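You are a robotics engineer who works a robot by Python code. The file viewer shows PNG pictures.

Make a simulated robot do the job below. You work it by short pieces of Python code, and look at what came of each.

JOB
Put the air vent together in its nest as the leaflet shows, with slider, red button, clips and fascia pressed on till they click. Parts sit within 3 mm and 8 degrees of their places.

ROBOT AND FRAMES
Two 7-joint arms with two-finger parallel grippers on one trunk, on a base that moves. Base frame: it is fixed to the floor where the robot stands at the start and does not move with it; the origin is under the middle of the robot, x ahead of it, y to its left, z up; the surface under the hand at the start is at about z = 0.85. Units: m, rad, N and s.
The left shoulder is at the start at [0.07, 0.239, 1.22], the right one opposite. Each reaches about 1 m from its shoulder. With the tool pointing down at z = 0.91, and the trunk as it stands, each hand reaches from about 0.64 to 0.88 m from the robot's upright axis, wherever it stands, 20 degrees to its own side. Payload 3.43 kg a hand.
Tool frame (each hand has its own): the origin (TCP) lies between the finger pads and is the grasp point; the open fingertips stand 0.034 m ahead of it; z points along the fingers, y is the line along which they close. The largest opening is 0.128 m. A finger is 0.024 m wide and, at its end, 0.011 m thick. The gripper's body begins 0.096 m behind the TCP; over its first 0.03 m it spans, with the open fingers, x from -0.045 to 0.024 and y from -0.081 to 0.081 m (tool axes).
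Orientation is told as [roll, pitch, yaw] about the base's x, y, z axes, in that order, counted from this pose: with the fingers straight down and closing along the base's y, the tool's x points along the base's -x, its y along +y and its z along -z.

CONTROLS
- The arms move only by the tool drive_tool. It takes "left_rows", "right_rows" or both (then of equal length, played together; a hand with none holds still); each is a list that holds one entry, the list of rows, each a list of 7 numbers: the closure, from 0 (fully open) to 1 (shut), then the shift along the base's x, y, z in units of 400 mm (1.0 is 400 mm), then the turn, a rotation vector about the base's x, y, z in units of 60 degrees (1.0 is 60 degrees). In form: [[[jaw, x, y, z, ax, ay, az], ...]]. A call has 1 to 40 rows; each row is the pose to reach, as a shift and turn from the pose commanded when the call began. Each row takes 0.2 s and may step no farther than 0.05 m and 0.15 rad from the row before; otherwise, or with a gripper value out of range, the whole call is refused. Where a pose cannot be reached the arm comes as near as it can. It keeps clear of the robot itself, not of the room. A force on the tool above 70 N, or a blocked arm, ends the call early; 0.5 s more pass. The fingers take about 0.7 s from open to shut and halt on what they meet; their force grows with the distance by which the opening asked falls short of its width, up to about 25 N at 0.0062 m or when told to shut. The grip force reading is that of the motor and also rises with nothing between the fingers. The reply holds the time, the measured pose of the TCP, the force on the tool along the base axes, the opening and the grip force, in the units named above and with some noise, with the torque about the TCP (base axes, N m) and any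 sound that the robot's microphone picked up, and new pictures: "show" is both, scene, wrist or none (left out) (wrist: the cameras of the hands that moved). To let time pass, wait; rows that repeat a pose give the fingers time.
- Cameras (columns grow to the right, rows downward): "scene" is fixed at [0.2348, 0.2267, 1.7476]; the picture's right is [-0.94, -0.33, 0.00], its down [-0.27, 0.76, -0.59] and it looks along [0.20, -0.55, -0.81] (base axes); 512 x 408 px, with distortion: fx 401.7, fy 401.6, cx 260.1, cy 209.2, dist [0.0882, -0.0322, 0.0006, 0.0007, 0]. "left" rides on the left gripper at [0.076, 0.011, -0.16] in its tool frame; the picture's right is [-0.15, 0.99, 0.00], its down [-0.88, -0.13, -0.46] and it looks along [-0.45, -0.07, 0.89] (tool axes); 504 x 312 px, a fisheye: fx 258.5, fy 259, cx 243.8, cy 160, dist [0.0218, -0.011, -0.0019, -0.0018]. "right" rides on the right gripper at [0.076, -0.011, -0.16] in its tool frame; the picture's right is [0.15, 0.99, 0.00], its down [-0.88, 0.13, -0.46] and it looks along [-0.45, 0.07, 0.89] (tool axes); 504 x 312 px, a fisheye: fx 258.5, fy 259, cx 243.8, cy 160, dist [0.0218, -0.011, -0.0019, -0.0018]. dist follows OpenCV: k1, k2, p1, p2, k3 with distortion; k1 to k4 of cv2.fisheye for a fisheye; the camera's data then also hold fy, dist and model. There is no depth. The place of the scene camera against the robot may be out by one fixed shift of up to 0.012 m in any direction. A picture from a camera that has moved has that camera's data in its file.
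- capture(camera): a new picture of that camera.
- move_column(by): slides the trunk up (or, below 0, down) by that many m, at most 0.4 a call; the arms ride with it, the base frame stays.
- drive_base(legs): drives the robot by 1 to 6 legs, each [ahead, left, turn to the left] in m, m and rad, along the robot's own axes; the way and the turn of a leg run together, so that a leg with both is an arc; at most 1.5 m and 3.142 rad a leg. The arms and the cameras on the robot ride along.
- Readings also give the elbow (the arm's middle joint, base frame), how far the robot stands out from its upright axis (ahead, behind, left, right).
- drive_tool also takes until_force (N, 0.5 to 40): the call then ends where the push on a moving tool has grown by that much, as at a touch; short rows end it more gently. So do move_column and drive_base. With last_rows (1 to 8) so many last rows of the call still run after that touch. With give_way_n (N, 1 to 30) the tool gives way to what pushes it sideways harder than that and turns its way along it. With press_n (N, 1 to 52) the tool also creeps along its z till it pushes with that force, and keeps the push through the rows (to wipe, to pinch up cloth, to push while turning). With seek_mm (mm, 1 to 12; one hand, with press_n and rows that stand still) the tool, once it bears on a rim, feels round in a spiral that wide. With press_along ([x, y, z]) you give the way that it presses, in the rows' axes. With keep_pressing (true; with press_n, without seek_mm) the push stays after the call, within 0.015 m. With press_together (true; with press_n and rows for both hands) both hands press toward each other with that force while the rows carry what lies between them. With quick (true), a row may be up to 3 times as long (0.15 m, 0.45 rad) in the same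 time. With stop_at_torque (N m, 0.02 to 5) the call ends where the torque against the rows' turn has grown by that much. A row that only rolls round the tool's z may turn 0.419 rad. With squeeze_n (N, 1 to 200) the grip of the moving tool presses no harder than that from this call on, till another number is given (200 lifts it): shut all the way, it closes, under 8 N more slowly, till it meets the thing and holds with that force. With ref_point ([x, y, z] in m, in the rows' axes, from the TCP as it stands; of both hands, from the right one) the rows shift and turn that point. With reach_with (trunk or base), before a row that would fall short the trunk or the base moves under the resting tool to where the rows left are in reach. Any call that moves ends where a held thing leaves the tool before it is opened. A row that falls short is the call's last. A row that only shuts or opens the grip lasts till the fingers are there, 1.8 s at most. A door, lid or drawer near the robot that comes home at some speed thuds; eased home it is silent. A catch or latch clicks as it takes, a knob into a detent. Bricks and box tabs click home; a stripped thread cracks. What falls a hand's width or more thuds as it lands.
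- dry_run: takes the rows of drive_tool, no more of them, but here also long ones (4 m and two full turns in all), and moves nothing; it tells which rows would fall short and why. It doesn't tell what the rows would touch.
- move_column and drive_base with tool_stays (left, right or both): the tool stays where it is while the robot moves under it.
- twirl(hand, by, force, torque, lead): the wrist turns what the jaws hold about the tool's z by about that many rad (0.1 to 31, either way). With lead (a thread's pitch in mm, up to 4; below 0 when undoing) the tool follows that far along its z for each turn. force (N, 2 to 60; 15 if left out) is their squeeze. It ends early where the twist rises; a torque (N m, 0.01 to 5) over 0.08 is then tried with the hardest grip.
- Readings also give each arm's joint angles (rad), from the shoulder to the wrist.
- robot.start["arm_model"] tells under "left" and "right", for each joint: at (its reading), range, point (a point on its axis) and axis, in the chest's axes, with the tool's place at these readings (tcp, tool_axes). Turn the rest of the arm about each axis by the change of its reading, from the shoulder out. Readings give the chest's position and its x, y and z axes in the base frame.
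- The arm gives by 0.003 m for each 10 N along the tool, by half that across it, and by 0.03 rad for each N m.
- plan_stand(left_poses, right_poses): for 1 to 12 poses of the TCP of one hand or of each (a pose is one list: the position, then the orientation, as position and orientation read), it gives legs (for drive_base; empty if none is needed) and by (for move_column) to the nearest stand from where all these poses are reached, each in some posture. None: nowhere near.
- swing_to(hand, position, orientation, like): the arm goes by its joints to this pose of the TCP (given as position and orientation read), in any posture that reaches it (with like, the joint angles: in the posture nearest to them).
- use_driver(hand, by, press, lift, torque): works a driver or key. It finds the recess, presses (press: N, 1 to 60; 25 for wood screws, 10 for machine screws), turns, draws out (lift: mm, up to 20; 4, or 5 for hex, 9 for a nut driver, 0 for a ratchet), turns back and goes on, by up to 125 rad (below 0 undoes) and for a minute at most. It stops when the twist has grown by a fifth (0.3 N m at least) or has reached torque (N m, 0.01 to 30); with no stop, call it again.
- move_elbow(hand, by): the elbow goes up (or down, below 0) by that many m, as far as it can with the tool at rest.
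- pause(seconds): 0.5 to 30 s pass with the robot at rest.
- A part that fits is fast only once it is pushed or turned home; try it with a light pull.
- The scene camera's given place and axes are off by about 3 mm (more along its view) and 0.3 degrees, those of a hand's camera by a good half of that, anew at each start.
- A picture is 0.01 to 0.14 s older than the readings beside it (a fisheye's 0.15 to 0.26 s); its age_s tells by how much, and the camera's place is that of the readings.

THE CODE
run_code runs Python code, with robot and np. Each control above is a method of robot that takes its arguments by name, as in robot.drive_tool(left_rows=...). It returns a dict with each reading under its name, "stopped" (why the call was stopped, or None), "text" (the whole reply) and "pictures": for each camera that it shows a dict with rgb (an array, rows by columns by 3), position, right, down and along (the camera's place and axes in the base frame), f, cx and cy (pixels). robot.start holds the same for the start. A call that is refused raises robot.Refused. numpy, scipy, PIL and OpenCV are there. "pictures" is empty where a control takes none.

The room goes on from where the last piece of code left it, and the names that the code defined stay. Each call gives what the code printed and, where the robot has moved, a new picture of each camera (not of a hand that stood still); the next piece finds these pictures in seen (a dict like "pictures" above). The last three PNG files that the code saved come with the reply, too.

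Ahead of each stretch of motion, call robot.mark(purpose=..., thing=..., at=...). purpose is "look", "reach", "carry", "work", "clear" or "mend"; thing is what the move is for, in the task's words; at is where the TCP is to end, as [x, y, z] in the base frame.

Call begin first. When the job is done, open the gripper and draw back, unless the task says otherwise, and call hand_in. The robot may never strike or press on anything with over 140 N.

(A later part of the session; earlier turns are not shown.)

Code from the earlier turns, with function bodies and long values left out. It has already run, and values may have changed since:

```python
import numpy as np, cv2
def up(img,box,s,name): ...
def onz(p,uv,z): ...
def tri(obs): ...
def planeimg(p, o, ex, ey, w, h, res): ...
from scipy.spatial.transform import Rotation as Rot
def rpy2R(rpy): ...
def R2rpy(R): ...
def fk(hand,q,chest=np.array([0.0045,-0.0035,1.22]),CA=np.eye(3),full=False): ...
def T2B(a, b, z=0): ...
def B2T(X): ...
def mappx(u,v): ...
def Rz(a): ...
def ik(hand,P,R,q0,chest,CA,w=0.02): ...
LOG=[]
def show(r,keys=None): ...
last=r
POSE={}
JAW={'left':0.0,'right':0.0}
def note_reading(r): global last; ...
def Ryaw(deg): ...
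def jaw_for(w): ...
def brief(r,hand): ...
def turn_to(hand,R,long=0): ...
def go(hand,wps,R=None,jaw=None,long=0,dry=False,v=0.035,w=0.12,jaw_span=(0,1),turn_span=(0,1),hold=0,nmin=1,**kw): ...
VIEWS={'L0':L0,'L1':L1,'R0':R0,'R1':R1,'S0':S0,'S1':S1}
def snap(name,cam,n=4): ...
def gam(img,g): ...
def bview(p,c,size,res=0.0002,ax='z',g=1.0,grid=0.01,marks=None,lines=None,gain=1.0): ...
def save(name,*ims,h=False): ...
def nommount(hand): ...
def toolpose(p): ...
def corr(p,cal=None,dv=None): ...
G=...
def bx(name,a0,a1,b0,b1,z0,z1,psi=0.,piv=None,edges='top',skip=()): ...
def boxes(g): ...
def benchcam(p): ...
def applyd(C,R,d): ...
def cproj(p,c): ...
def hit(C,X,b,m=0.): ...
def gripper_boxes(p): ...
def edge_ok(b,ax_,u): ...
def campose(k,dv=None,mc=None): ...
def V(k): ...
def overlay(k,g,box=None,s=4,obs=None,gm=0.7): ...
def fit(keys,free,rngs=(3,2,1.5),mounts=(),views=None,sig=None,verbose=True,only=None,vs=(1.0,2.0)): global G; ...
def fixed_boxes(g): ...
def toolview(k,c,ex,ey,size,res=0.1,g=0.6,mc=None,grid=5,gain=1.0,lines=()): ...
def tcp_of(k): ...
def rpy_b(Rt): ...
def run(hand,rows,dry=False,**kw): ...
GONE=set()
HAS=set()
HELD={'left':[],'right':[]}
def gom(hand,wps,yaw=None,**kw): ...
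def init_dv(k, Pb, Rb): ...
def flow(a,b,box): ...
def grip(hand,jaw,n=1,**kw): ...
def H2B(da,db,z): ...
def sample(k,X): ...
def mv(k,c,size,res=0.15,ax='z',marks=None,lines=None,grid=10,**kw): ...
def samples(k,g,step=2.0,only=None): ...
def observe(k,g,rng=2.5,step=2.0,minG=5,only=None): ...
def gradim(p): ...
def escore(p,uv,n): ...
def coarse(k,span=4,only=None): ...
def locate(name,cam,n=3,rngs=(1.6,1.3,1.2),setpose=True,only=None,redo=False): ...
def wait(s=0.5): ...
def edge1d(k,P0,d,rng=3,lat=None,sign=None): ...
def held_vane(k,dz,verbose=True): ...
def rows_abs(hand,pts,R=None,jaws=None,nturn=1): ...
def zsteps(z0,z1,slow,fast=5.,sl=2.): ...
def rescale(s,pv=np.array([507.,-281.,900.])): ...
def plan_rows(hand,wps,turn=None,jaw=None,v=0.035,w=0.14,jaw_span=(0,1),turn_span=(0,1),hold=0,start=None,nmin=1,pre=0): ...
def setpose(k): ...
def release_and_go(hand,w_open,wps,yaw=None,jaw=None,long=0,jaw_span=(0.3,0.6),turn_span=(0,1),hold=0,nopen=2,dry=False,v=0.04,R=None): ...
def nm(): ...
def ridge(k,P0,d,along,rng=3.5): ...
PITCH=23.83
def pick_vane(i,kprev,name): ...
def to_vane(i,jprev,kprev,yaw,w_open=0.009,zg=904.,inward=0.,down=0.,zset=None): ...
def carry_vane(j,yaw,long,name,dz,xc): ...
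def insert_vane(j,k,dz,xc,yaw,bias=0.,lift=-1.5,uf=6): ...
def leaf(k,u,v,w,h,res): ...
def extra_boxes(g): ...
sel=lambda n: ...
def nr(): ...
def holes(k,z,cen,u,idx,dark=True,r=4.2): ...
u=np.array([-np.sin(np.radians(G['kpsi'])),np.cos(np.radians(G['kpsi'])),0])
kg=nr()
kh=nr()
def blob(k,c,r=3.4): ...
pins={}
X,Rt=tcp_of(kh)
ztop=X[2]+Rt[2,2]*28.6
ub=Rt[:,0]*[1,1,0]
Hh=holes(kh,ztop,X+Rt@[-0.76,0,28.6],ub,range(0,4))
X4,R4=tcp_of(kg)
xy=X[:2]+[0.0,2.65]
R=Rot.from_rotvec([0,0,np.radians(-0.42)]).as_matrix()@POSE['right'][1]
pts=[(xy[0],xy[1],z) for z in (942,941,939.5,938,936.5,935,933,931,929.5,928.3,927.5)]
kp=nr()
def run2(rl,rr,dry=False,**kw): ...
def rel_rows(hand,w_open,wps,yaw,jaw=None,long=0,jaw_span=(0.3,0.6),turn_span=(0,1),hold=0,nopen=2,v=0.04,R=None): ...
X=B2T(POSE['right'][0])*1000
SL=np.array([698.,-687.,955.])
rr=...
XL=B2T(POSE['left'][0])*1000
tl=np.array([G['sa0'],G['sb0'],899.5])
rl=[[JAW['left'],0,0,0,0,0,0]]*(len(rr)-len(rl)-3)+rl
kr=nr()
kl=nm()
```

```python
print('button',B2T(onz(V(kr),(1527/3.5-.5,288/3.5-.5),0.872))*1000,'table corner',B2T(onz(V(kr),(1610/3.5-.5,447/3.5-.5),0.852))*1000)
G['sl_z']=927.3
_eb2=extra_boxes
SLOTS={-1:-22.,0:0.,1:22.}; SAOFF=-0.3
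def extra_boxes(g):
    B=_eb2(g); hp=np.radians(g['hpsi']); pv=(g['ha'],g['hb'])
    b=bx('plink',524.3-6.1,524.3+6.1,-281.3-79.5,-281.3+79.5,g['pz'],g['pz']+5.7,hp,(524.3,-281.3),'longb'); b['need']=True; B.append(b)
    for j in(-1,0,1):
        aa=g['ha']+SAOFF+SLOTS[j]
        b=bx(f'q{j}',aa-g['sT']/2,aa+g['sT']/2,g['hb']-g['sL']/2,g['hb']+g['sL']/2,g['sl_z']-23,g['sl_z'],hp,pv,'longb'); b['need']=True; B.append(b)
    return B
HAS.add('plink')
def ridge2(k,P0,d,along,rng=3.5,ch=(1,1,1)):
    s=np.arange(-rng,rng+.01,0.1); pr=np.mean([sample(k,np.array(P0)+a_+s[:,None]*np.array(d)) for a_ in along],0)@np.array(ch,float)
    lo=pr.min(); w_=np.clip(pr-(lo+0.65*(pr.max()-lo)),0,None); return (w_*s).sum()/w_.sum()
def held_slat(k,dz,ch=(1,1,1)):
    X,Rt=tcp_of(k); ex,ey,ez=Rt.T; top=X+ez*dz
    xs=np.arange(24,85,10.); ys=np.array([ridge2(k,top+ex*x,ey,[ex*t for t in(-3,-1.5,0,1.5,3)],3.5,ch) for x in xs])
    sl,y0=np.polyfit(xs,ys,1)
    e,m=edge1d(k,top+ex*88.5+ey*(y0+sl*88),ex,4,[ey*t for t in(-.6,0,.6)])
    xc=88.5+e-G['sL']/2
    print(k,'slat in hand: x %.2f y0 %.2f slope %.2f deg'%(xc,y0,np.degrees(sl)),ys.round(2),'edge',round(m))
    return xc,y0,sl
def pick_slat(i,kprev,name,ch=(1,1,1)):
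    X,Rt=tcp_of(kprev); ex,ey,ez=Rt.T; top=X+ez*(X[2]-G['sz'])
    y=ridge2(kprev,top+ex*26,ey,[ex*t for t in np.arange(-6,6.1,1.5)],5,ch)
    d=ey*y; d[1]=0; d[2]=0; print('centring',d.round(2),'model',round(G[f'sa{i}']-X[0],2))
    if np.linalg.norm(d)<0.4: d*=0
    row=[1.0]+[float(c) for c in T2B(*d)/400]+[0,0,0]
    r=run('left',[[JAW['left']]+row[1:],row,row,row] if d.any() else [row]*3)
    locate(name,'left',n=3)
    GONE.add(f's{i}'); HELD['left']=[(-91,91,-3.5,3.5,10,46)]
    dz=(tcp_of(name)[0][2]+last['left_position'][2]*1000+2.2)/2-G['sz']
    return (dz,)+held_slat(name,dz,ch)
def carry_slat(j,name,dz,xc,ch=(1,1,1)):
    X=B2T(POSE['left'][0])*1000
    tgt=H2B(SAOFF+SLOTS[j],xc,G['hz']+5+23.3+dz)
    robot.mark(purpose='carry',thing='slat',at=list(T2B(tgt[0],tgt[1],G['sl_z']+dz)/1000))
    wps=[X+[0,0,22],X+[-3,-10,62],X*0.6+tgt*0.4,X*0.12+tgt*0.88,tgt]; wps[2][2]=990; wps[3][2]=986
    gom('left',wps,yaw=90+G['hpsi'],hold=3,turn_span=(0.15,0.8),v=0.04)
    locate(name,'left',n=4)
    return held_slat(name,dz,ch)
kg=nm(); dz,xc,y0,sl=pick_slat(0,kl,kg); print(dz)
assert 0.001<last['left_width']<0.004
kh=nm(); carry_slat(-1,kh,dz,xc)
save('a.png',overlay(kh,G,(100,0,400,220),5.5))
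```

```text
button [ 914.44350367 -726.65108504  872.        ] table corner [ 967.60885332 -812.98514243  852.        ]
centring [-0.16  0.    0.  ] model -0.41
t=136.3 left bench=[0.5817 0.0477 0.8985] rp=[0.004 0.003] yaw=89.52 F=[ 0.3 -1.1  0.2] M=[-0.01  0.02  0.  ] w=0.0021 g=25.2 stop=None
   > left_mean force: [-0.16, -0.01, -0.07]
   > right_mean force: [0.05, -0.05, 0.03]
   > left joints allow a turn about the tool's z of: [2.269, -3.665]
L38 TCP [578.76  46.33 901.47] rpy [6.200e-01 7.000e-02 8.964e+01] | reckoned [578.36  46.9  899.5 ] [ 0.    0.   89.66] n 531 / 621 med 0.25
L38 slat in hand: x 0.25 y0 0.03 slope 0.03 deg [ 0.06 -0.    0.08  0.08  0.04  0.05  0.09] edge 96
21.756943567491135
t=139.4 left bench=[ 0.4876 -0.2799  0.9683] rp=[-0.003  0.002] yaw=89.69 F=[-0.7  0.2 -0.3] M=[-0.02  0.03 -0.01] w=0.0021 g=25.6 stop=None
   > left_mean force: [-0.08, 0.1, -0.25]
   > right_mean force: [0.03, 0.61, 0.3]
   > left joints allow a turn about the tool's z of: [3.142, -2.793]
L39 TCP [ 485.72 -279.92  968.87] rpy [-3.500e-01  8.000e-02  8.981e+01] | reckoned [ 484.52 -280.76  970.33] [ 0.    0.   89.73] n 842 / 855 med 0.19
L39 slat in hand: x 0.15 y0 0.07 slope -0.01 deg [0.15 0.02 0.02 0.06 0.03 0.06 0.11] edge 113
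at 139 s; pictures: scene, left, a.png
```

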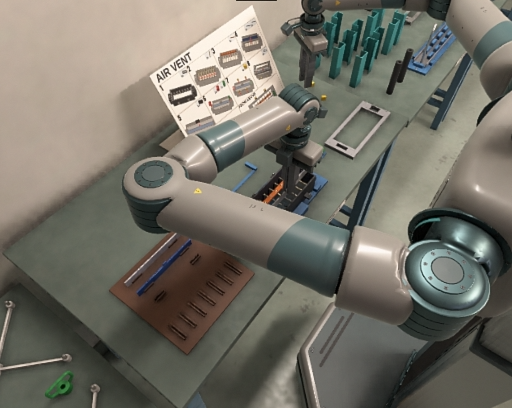

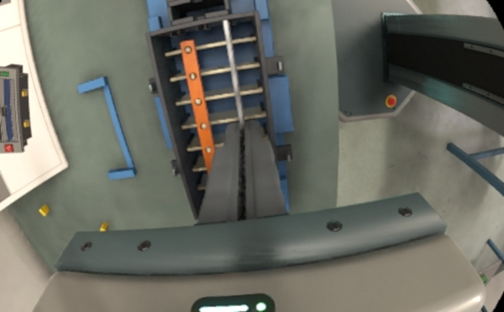

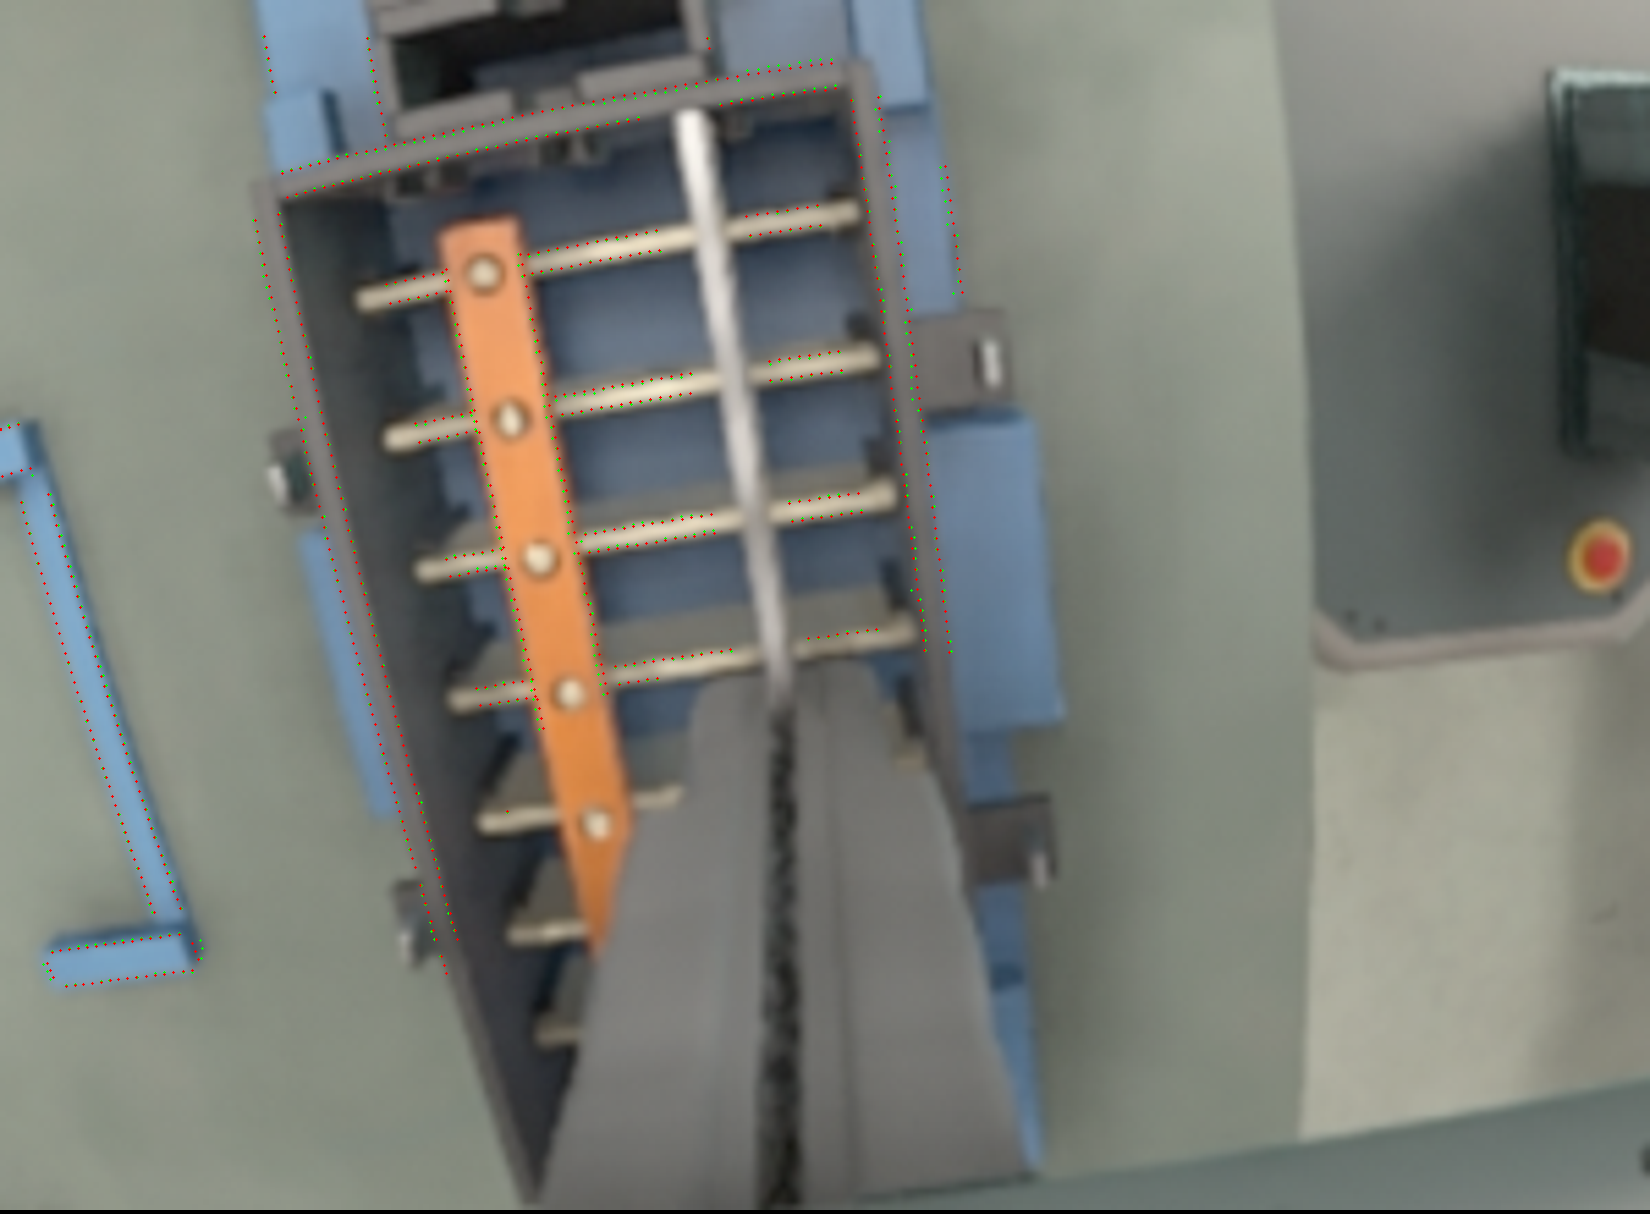

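```python
mk=lambda s:[H2B(SAOFF+SLOTS[j],s*84,917) for j in(-1,0,1)]
save('a.png',*[mv(k,H2B(0,-87,917),(16,70),0.06,'z',g=0.55,gain=1.4,grid=5,marks=mk(-1)) for k in(kh,'L12','L16','L20','L11')],h=True)
save('b.png',*[mv(k,H2B(0,87,917),(16,70),0.06,'z',g=0.55,gain=1.4,grid=5,marks=mk(1)) for k in('R5','R6','L28','L30','L31','L35')],h=True)
for k in('L36','L37'):
    for i in(0,2):
        c=np.array([G[f'sa{i}'],G[f'sb{i}'],G['sz']]); dirb=np.array([0.006,1,0])
        print(k,i,[round(s*88.5+edge1d(k,c+dirb*s*88.5,dirb,3,[np.array([t,0,0]) for t in(-.6,0,.6)])[0],2) for s in(-1,1)])
```

```text
L36 0 [np.float64(-89.35), np.float64(88.55)]
L36 2 [np.float64(-88.55), np.float64(88.85)]
L37 0 [np.float64(-89.65), np.float64(90.95)]
L37 2 [np.float64(-88.95), np.float64(89.2)]
at 139 s; pictures: a.png, b.png
```

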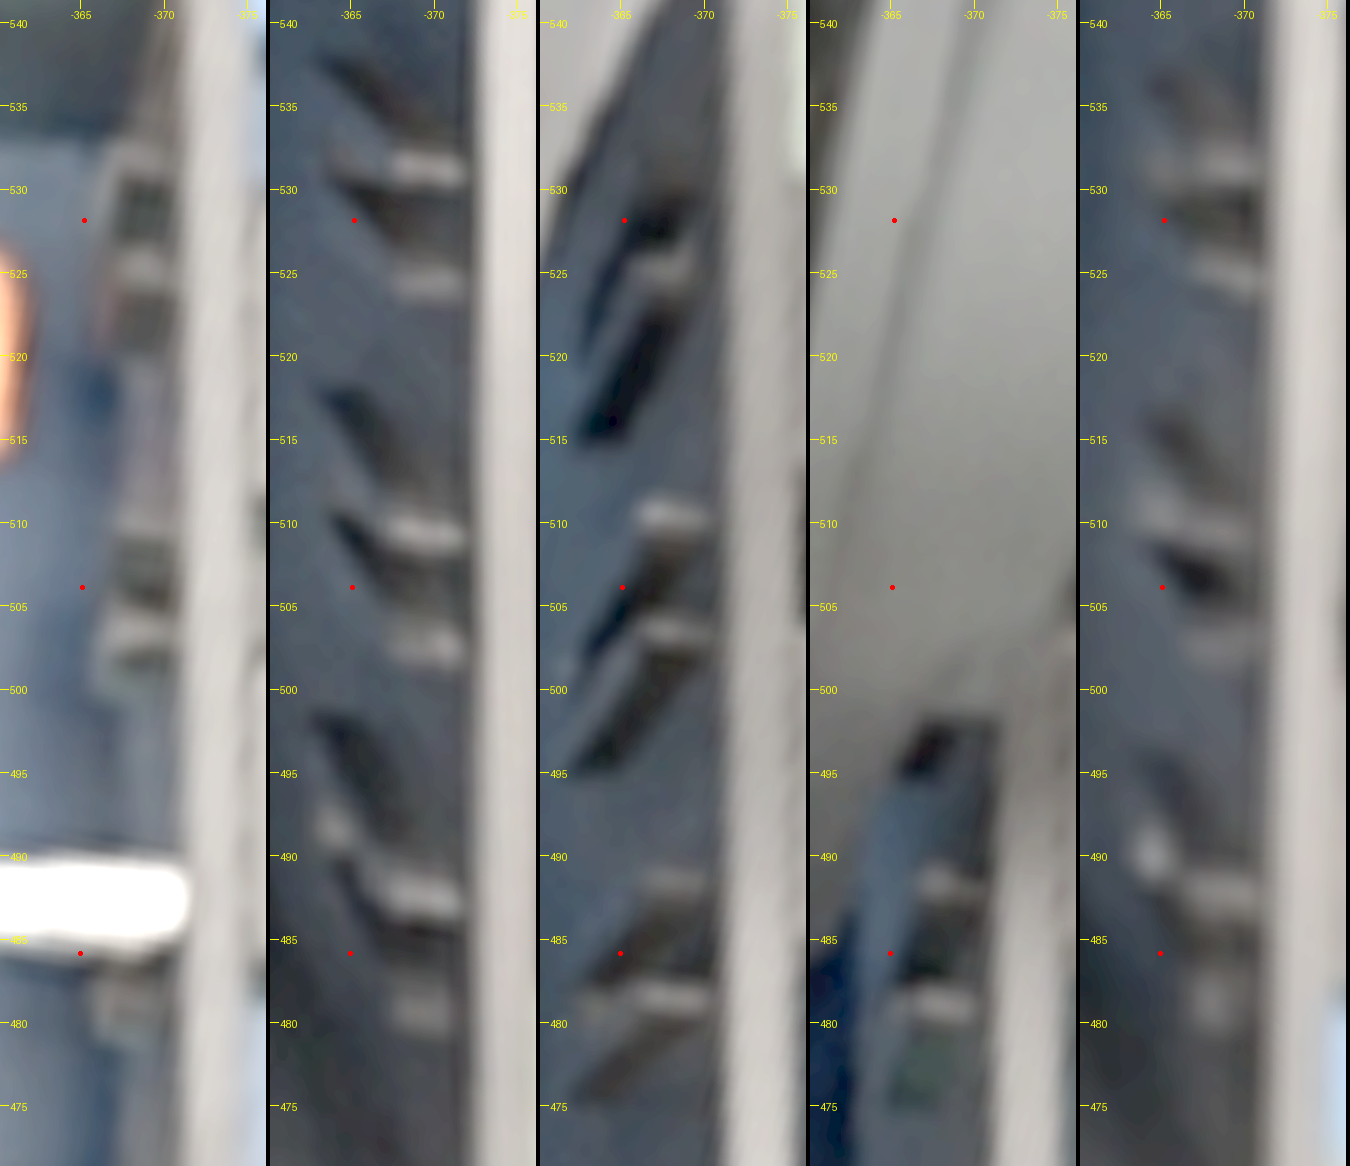

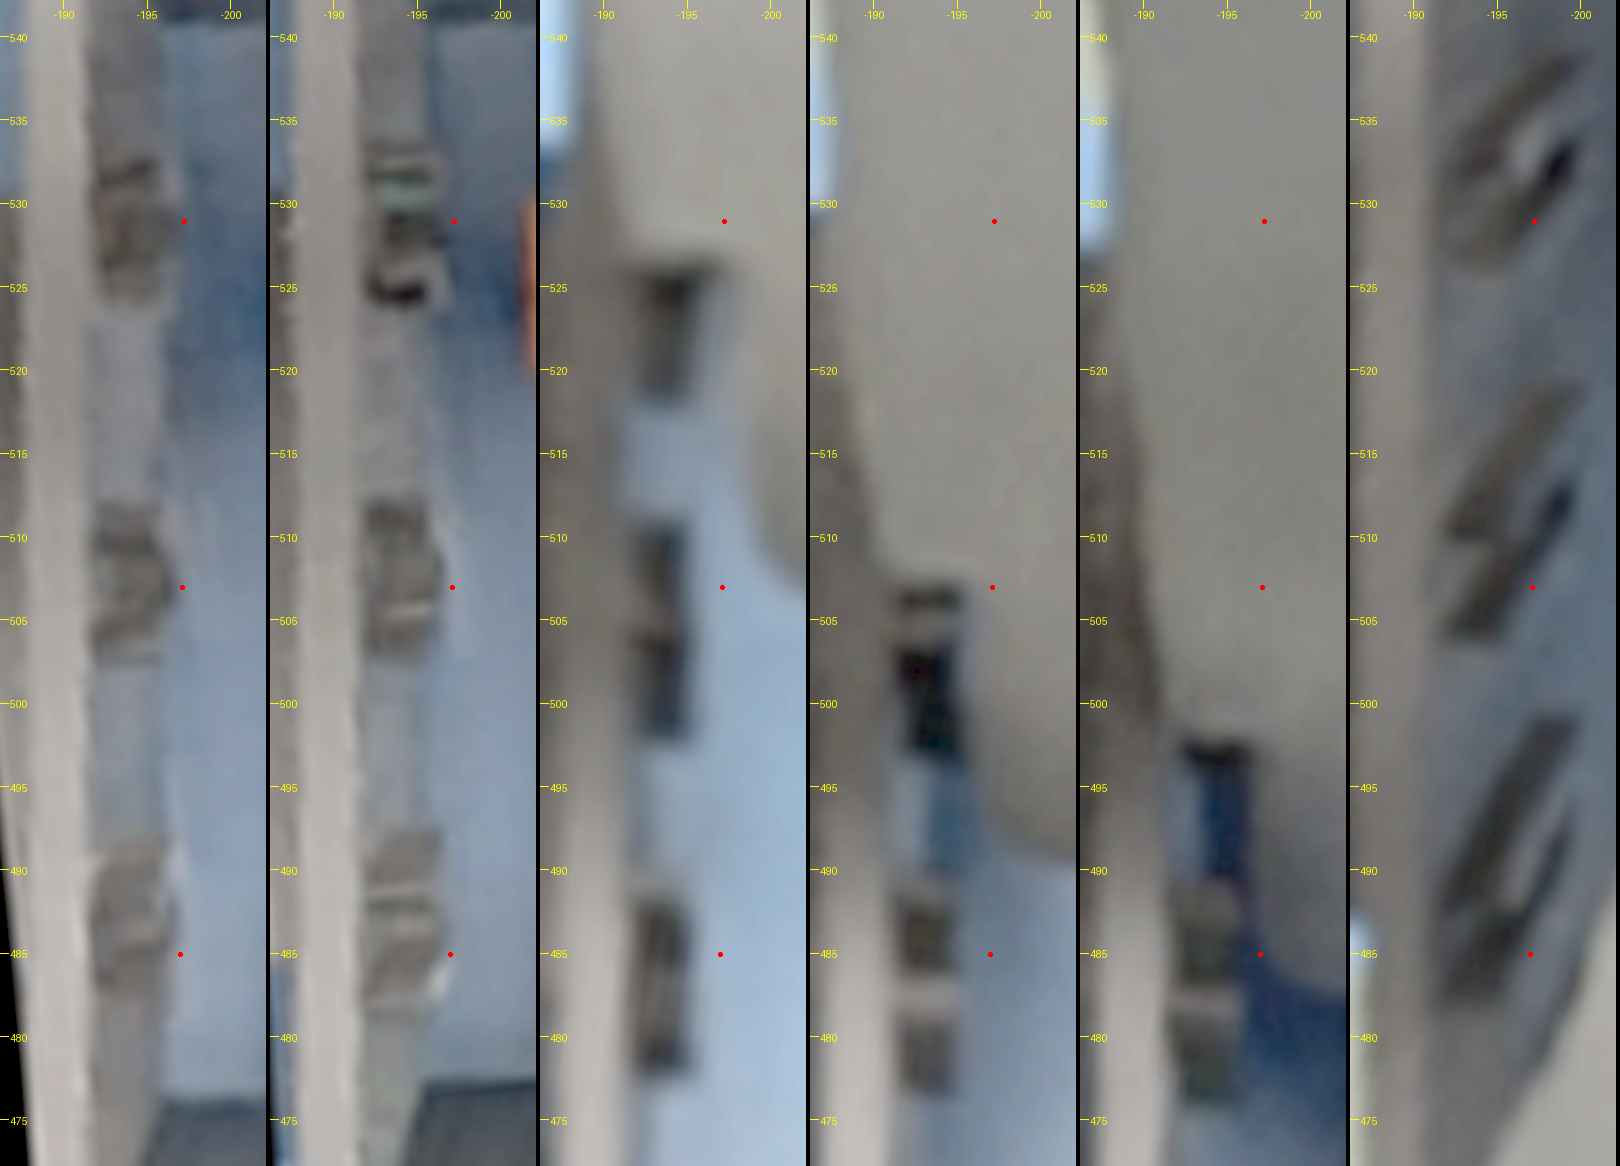

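```python
SAOFF=0.0; SLOTS={-1:-21.8,0:0.,1:21.8}; G['sL']=177.7
def insert_slat(j,k,dz,xc,y0=0.05,sl=0.,lift=-0.5,uf=6,Hs=23.3):
    X,Rt=tcp_of(k); setpose(k)
    bot=X+Rt@np.array([xc,y0,dz+Hs]); d=H2B(SAOFF+SLOTS[j],0,0)-bot; d[2]=0
    dyaw=90+G['hpsi']-(rpy_b(Rt)[2]-np.degrees(sl)); print('shift',d.round(2),'turn',round(dyaw,2),'bottom',bot.round(2))
    xy=X+d; b0=dz+Hs; zend=902.5+b0
    zs=zsteps(X[2]+lift,zend,[(922+b0,910+b0),(zend+3,0)],fast=4,sl=2.)
    if zs[-2]-zs[-1]<0.7: zs.pop(-2)
    pts=[(xy[0],xy[1],X[2]+lift)]+[(xy[0],xy[1],z) for z in zs]
    R=Rot.from_rotvec([0,0,np.radians(dyaw if abs(dyaw)>0.12 else 0)]).as_matrix()@POSE['left'][1]
    r=run('left',rows_abs('left',pts,R),until_force=uf)
    z=B2T(np.array(r['left_position']))[2]*1000+2.0
    POSE['left']=(T2B(xy[0],xy[1],z)/1000,POSE['left'][1])
    print('slat bottom about',round(z-b0,1))
    return z-b0
dz=21.3
xc,y0,sl=held_slat(kh,dz)
insert_slat(-1,kh,dz,xc,y0)
kp=nm(); locate(kp,'left',n=3,setpose=False); print(tcp_of(kp)[0][2]-dz-23.3)
up(VIEWS[kp]['rgb'],(130,0,330,220),6,'a.png')
```

```text
L39 slat in hand: x -0.20 y0 0.09 slope -0.00 deg [0.17 0.05 0.05 0.09 0.06 0.08 0.14] edge 113
shift [-0.88 -1.22  0.  ] turn -0.08 bottom [ 485.9  -279.78  924.27]
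t=142.3 left bench=[ 0.4862 -0.2818  0.946 ] rp=[-0.003  0.002] yaw=89.69 F=[ 0.2 -0.1  0.3] M=[ 0.02  0.02 -0.03] w=0.0021 g=24.4 stop=None
   > left joints allow a turn about the tool's z of: [3.142, -2.793]
slat bottom about 903.4
L40 TCP [ 484.72 -281.67  947.36] rpy [-0.4   0.11 89.76] | reckoned [ 484.85 -281.14  948.  ] [-1.000e-01  2.000e-02  8.979e+01] n 868 / 889 med 0.22
902.761707407775
at 142 s; pictures: scene, left, a.png
```

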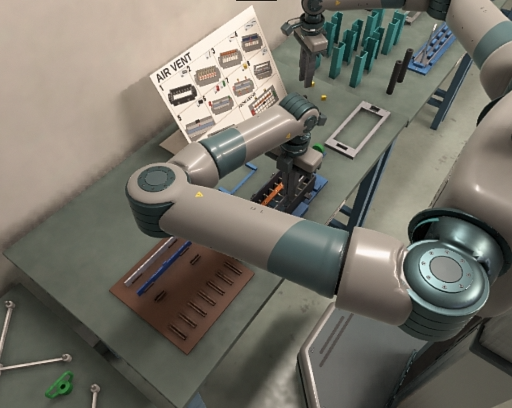

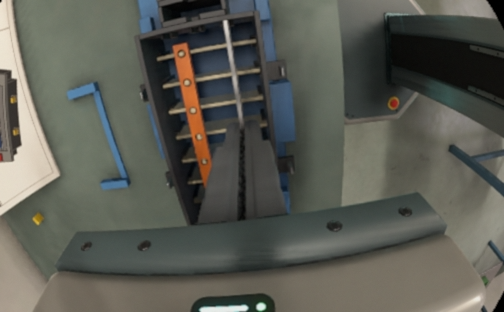

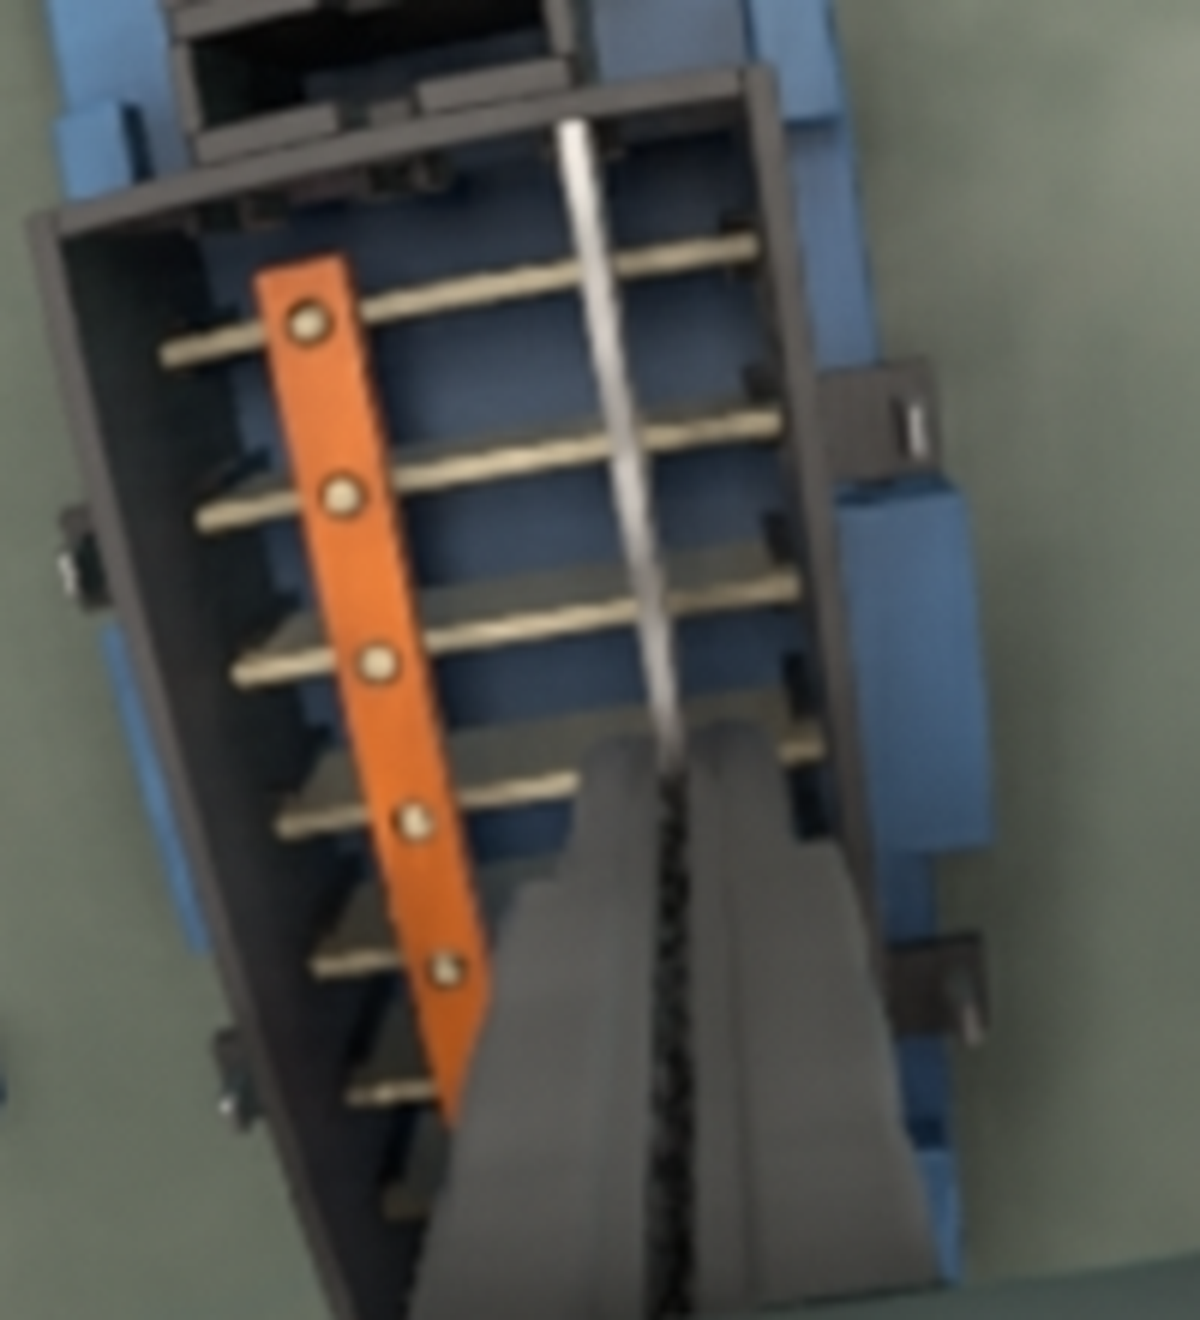

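```python
setpose(kp); POSE['left'][0][2]=0.9472; X=B2T(POSE['left'][0])*1000
r=run('left',rows_abs('left',[X+[0,0.3,-t] for t in(1,2,3,4,5)]),until_force=3)
kp=nm(); locate(kp,'left',n=3,setpose=False); print('top',tcp_of(kp)[0][2]-dz)
```

```text
t=143.5 left bench=[ 0.4863 -0.2799  0.9459] rp=[-0.001  0.002] yaw=89.58 F=[-0.7 -0.3  0.5] M=[ 0.01  0.01 -0.07] w=0.0021 g=25.2 stop=stopped in row 4 (left hand): the force on the tool changed by as much as was asked; the commanded pose now lies on the row's line, as far along as the tool got
   > left joints allow a turn about the tool's z of: [3.142, -2.793]
   > stopped in row 4 (left hand): the force on the tool changed by as much as was asked; the commanded pose now lies on the row's line, as far along as the tool got
L41 TCP [ 485.24 -281.2   946.49] rpy [-3.500e-01  8.000e-02  8.977e+01] | reckoned [ 486.29 -279.88  945.9 ] [-1.900e-01  5.000e-02  8.977e+01] n 870 / 889 med 0.21
top 925.1888386949721
at 144 s; pictures: scene
```

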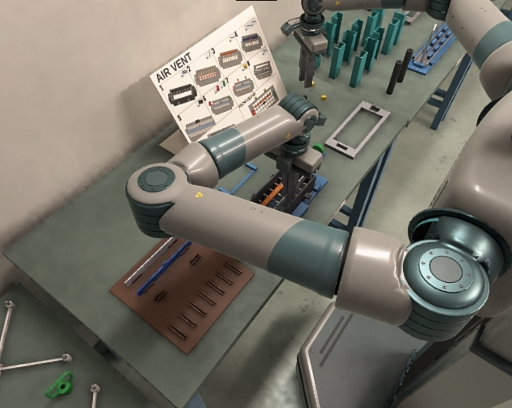

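```python
G['sl_z']=926.
def to_slat(i,jprev,kprev,zset=None):
    setpose(kprev)
    if zset is not None: POSE['left'][0][2]=zset/1000
    X=B2T(POSE['left'][0])*1000; tgt=np.array([G[f'sa{i}'],G[f'sb{i}'],899.]); aim=tgt+[0,0.6,0]
    robot.mark(purpose='reach',thing='next slat',at=list(T2B(*tgt)/1000))
    mid=X*0.7+aim*0.3; mid[2]=985; mid2=X*0.18+aim*0.82; mid2[2]=968
    rows=rel_rows('left',0.009,[X+[0,0,14],X+[2,6,30],mid,mid2,aim+[-1,-2,44],aim+[0,0,26],aim],90+G['tpsi'],jaw=jaw_for(0.016))
    run('left',rows); HELD['left']=[]; HAS.add(f'q{jprev}')
    k=nm(); locate(k,'left',n=2,setpose=False); return k
k=to_slat(1,-1,kp,947.3)
CH=(-0.3,0.3,1)
kg=nm(); dz,xc,y0,sl=pick_slat(1,k,kg,CH); print(dz)
assert 0.001<last['left_width']<0.005
kh=nm(); carry_slat(0,kh,dz,xc,CH)
save('a.png',overlay(kh,G,(100,0,400,220),5.5))
save('b.png',*[toolview(k_,(52,0,dz-1.8),(0,1,0),(-1,0,0),(20,90),0.08,g=0.7,grid=5) for k_ in(k,kg,kh)],h=True)
```

```text
t=147.2 left bench=[0.6186 0.0496 0.897 ] rp=[ 0.002 -0.002] yaw=89.46 F=[-0.9 -0.1  0.5] M=[ 0.01 -0.01  0.  ] w=0.0161 g=0.2 stop=None
   > left joints allow a turn about the tool's z of: [2.269, -3.665]
L42 TCP [615.98  46.5  899.89] rpy [-4.000e-02 -1.200e-01  8.956e+01] | reckoned [618.19  46.55 899.  ] [ 0.    0.   89.66] n 458 / 467 med 0.2
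centring [2.45 0.   0.  ] model 2.2
t=148.3 left bench=[0.621  0.0475 0.8958] rp=[ 0.002 -0.002] yaw=89.46 F=[0.2 0.5 0.4] M=[ 0.02  0.02 -0.02] w=0.0027 g=24.8 stop=None
   > left_mean force: [-0.08, 0.08, 0.08]
   > right_mean force: [-0.45, -0.2, -0.18]
   > left joints allow a turn about the tool's z of: [2.269, -3.665]
L43 TCP [618.64  46.27 897.51] rpy [-2.000e-02 -1.100e-01  8.958e+01] | reckoned [620.64  46.55 899.  ] [ 0.    0.   89.66] n 396 / 400 med 0.22
L43 slat in hand: x 0.55 y0 0.24 slope -0.10 deg [0.17 0.24 0.11 0.17 0.08 0.1  0.11] edge 42
18.426148237034568
t=152.1 left bench=[ 0.5094 -0.2794  0.9678] rp=[ 0.    -0.001] yaw=89.52 F=[ 0.3 -0.1 -0.9] M=[-0.01  0.02  0.01] w=0.0027 g=24.8 stop=None
   > left_mean force: [0.03, -0.38, -0.1]
   > right_mean force: [-0.14, -0.22, 0.19]
   > left joints allow a turn about the tool's z of: [3.142, -2.793]
L44 TCP [ 508.19 -280.74  967.2 ] rpy [-6.00e-02 -1.50e-01  8.96e+01] | reckoned [ 506.83 -280.56  966.99] [ 0.    0.   89.73] n 947 / 957 med 0.22
L44 slat in hand: x 0.50 y0 0.35 slope -0.12 deg [0.19 0.49 0.15 0.26 0.17 0.19 0.18] edge 57
at 152 s; pictures: scene, left, a.png, b.png
```

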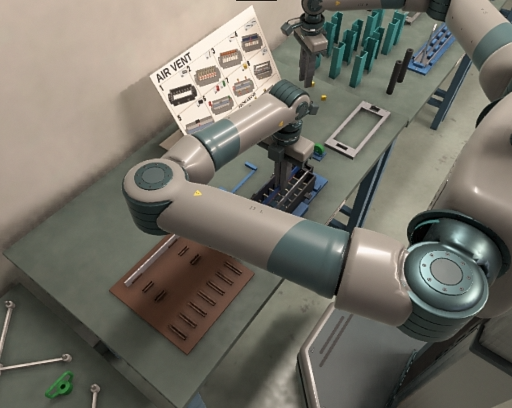

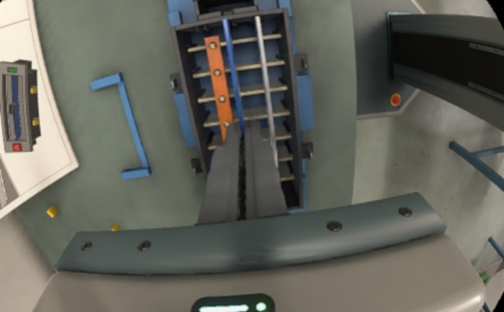

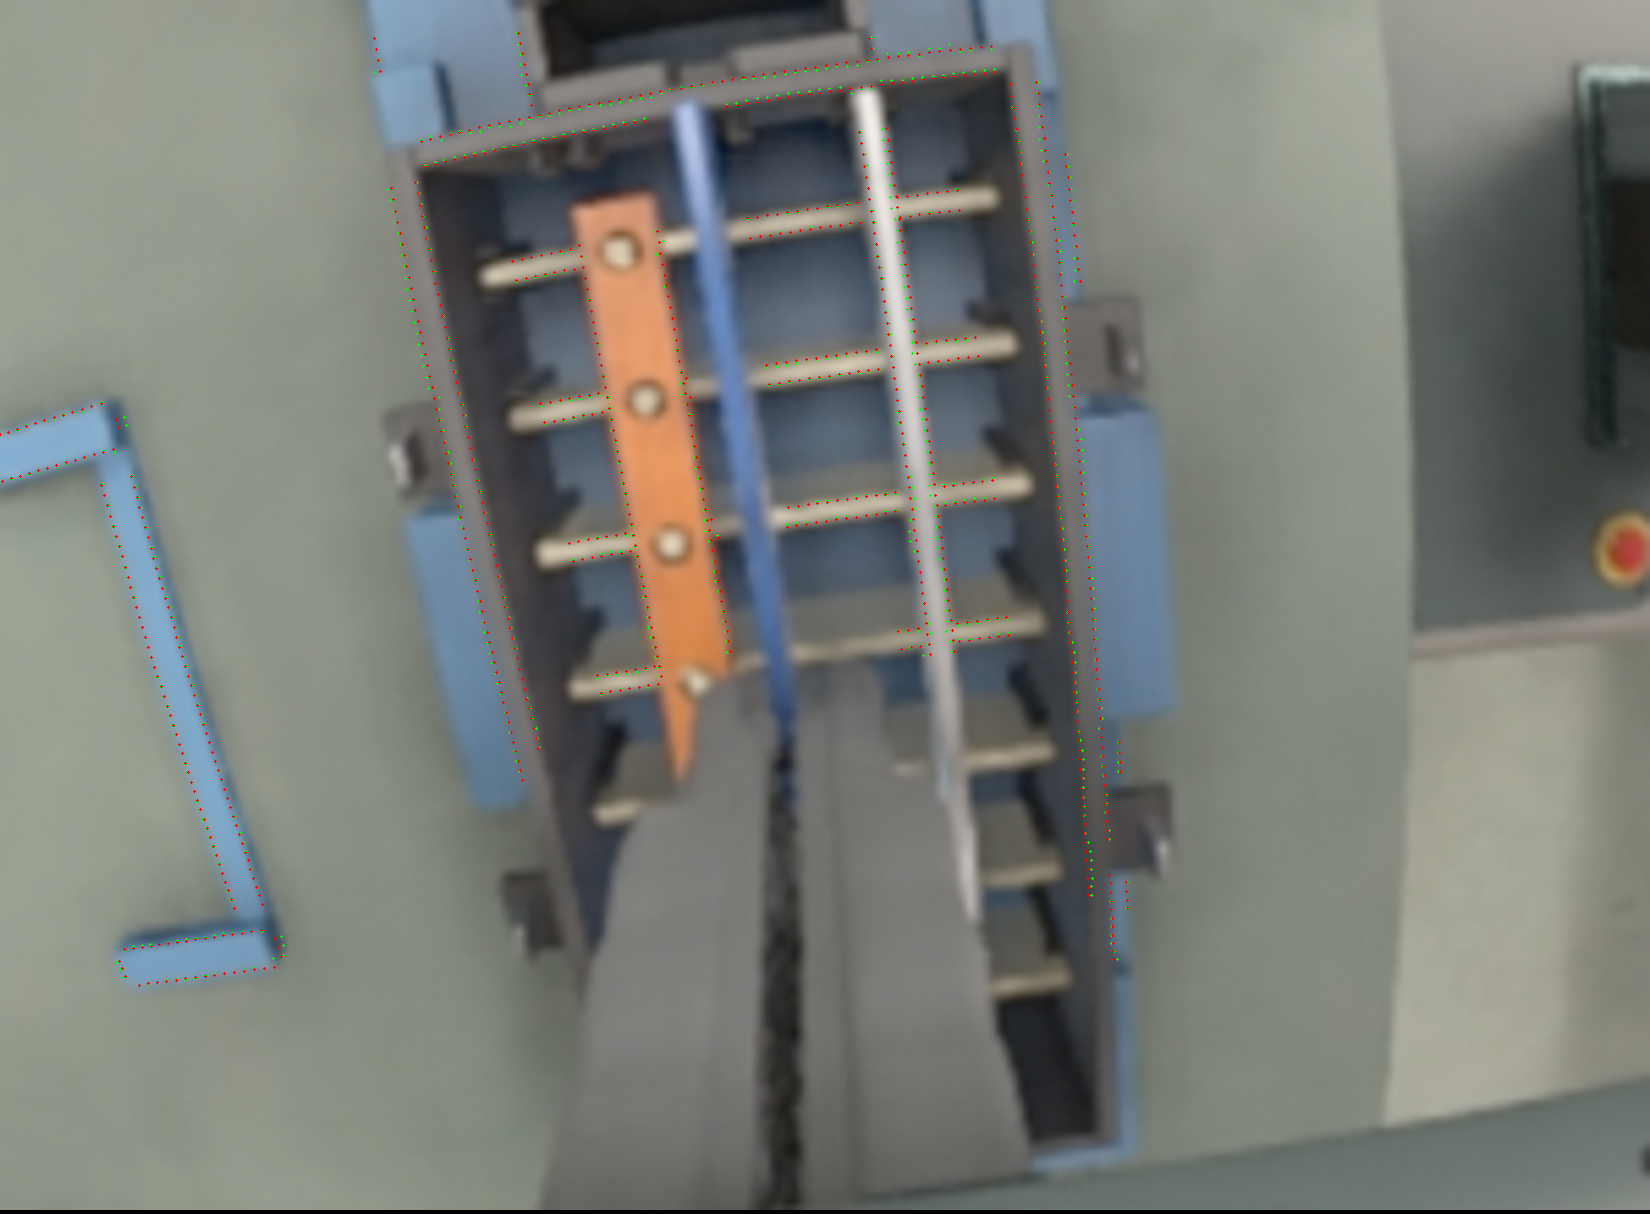

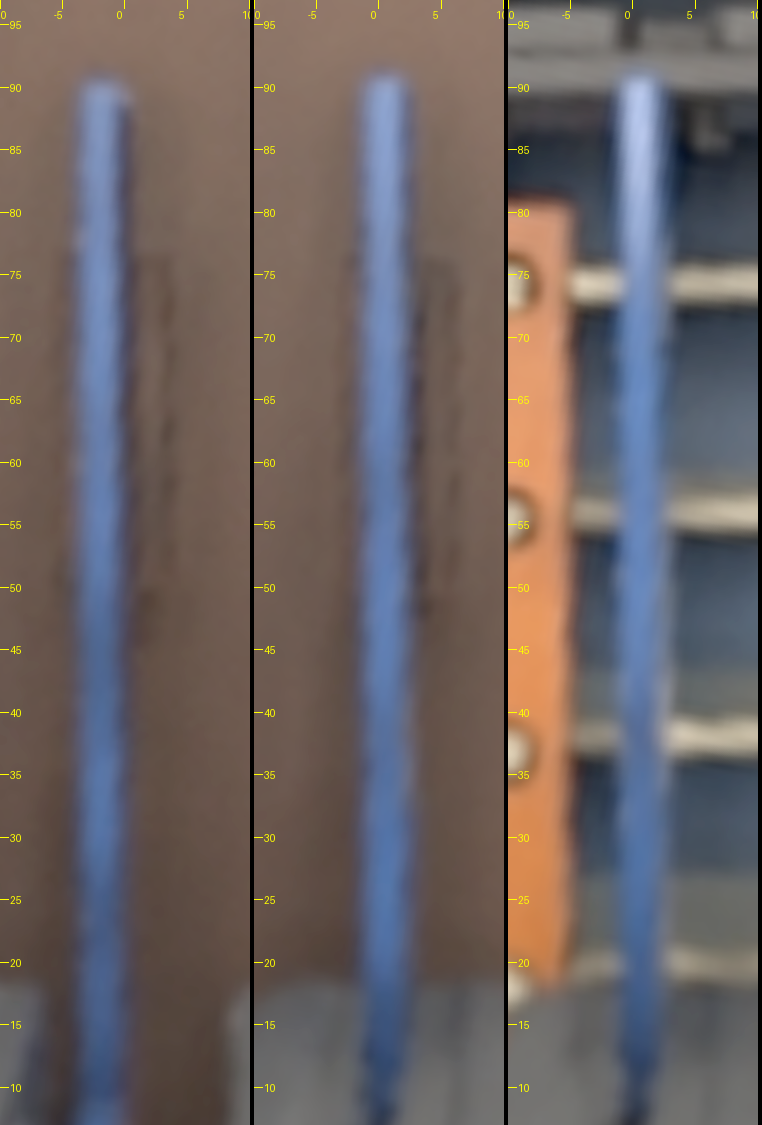

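```python
def insert_slat(j,k,dz,xc,y0=0.05,sl=0.,lift=-0.5,uf=5,Hs=23.0):
    X,Rt=tcp_of(k); setpose(k)
    bot=X+Rt@np.array([xc,y0,dz+Hs]); d=H2B(SAOFF+SLOTS[j],0,0)-bot; d[2]=0
    dyaw=90+G['hpsi']-(rpy_b(Rt)[2]-np.degrees(sl)); print('shift',d.round(2),'turn',round(dyaw,2),'bottom',bot.round(2))
    xy=X+d; b0=dz+Hs; zend=901.0+b0
    zs=zsteps(X[2]+lift,zend,[(922+b0,910+b0),(zend+4,0)],fast=4,sl=2.)
    if zs[-2]-zs[-1]<0.7: zs.pop(-2)
    pts=[(xy[0],xy[1],X[2]+lift)]+[(xy[0],xy[1],z) for z in zs]
    R=Rot.from_rotvec([0,0,np.radians(dyaw if abs(dyaw)>0.12 else 0)]).as_matrix()@POSE['left'][1]
    r=run('left',rows_abs('left',pts,R),until_force=uf)
    z=B2T(np.array(r['left_position']))[2]*1000+1.0
    POSE['left']=(T2B(xy[0],xy[1],z)/1000,POSE['left'][1])
    print('slat bottom about',round(z-b0,1))
    return z-b0
dz=18.9
insert_slat(0,kh,dz,0.5,0.15,np.radians(-0.03))
kp=nm(); locate(kp,'left',n=3,setpose=False); print('top',tcp_of(kp)[0][2]-dz)
up(VIEWS[kp]['rgb'],(130,0,330,220),5,'a.png')
```

```text
shift [-1.26  0.02  0.  ] turn 0.1 bottom [ 508.08 -281.13  925.3 ]
t=154.3 left bench=[ 0.5089 -0.2768  0.9566] rp=[0.    0.001] yaw=89.52 F=[-0.   0.4 -0.3] M=[-0.01 -0.02  0.02] w=0.0027 g=25.8 stop=stopped in row 8 (left hand): the force on the tool changed by as much as was asked; the commanded pose now lies on the row's line, as far along as the tool got
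   > left joints allow a turn about the tool's z of: [3.142, -2.793]
   > stopped in row 8 (left hand): the force on the tool changed by as much as was asked; the commanded pose now lies on the row's line, as far along as the tool got
slat bottom about 915.7
L45 TCP [ 507.35 -279.72  958.27] rpy [-0.21 -0.18 89.54] | reckoned [ 506.93 -280.72  957.6 ] [-2.000e-02 -5.000e-02  8.962e+01] n 969 / 978 med 0.22
top 939.3653413584682
at 154 s; pictures: scene, left, a.png
```

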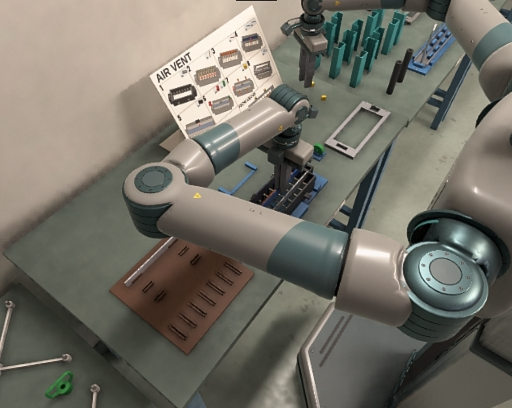

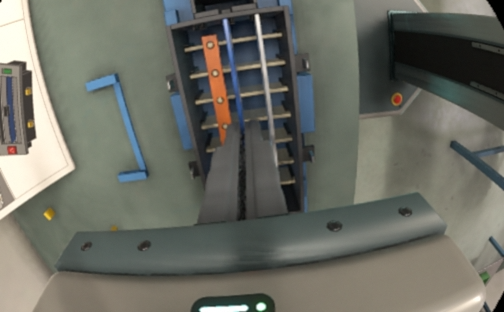

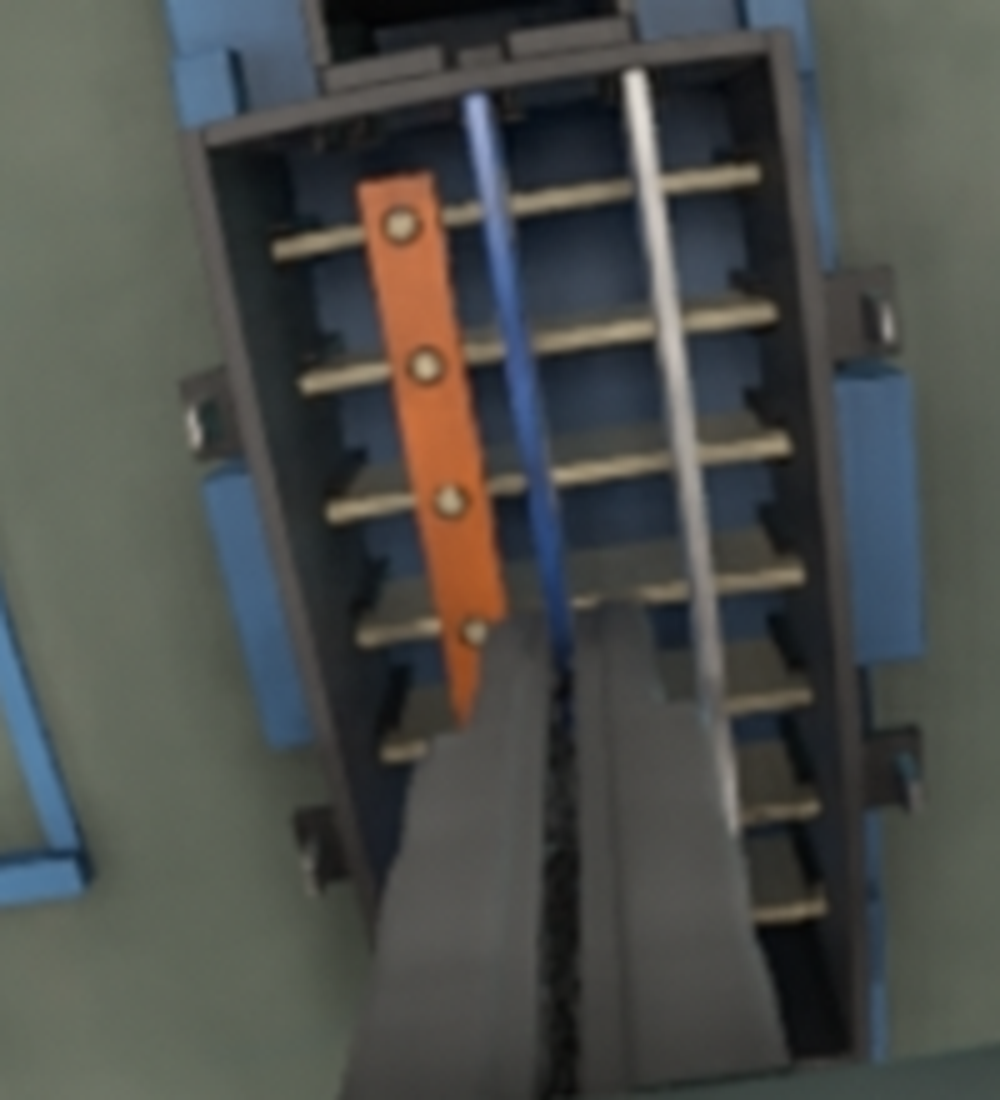

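```python
print(held_slat(kp,dz,CH))
robot.mark(purpose='carry',thing='blue slat',at=list(T2B(506.9,-280.6,G['sl_z']+dz)/1000))
insert_slat(0,kp,dz,0.5,0.15,np.radians(-0.03),lift=1.0)
kp=nm(); locate(kp,'left',n=3,setpose=False); print('top',tcp_of(kp)[0][2]-dz); print(held_slat(kp,dz,CH))
up(VIEWS[kp]['rgb'],(130,0,330,220),5,'a.png')
```

```text
L45 slat in hand: x 0.35 y0 0.37 slope -0.08 deg [0.23 0.63 0.14 0.27 0.27 0.27 0.3 ] edge 79
(np.float64(0.3499999999999943), np.float64(0.3742047339779908), np.float64(-0.001354094900292493))
shift [-0.52 -1.02  0.  ] turn 0.16 bottom [ 507.35 -280.09  916.36]
t=156.0 left bench=[ 0.5067 -0.281   0.9547] rp=[-0.005 -0.01 ] yaw=89.87 F=[-0.  -0.9  0.4] M=[-0.01  0.01  0.  ] w=0.0027 g=24.5 stop=stopped in row 6 (left hand): the force on the tool changed by as much as was asked; the commanded pose now lies on the row's line, as far along as the tool got
   > left joints allow a turn about the tool's z of: [3.142, -2.793]
   > stopped in row 6 (left hand): the force on the tool changed by as much as was asked; the commanded pose now lies on the row's line, as far along as the tool got
slat bottom about 913.8
L46 TCP [ 506.61 -280.76  955.3 ] rpy [-0.26 -0.52 90.  ] | reckoned [ 506.82 -280.74  955.7 ] [-8.000e-02 -9.000e-02  8.971e+01] n 973 / 980 med 0.22
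top 936.3962137742112
L46 slat in hand: x -0.05 y0 0.11 slope 0.19 deg [0.2  0.17 0.25 0.38 0.3  0.38 0.36] edge 86
(np.float64(-0.05000000000001137), np.float64(0.11083514644019697), np.float64(0.0033117458358934196))
at 156 s; pictures: scene, a.png
```

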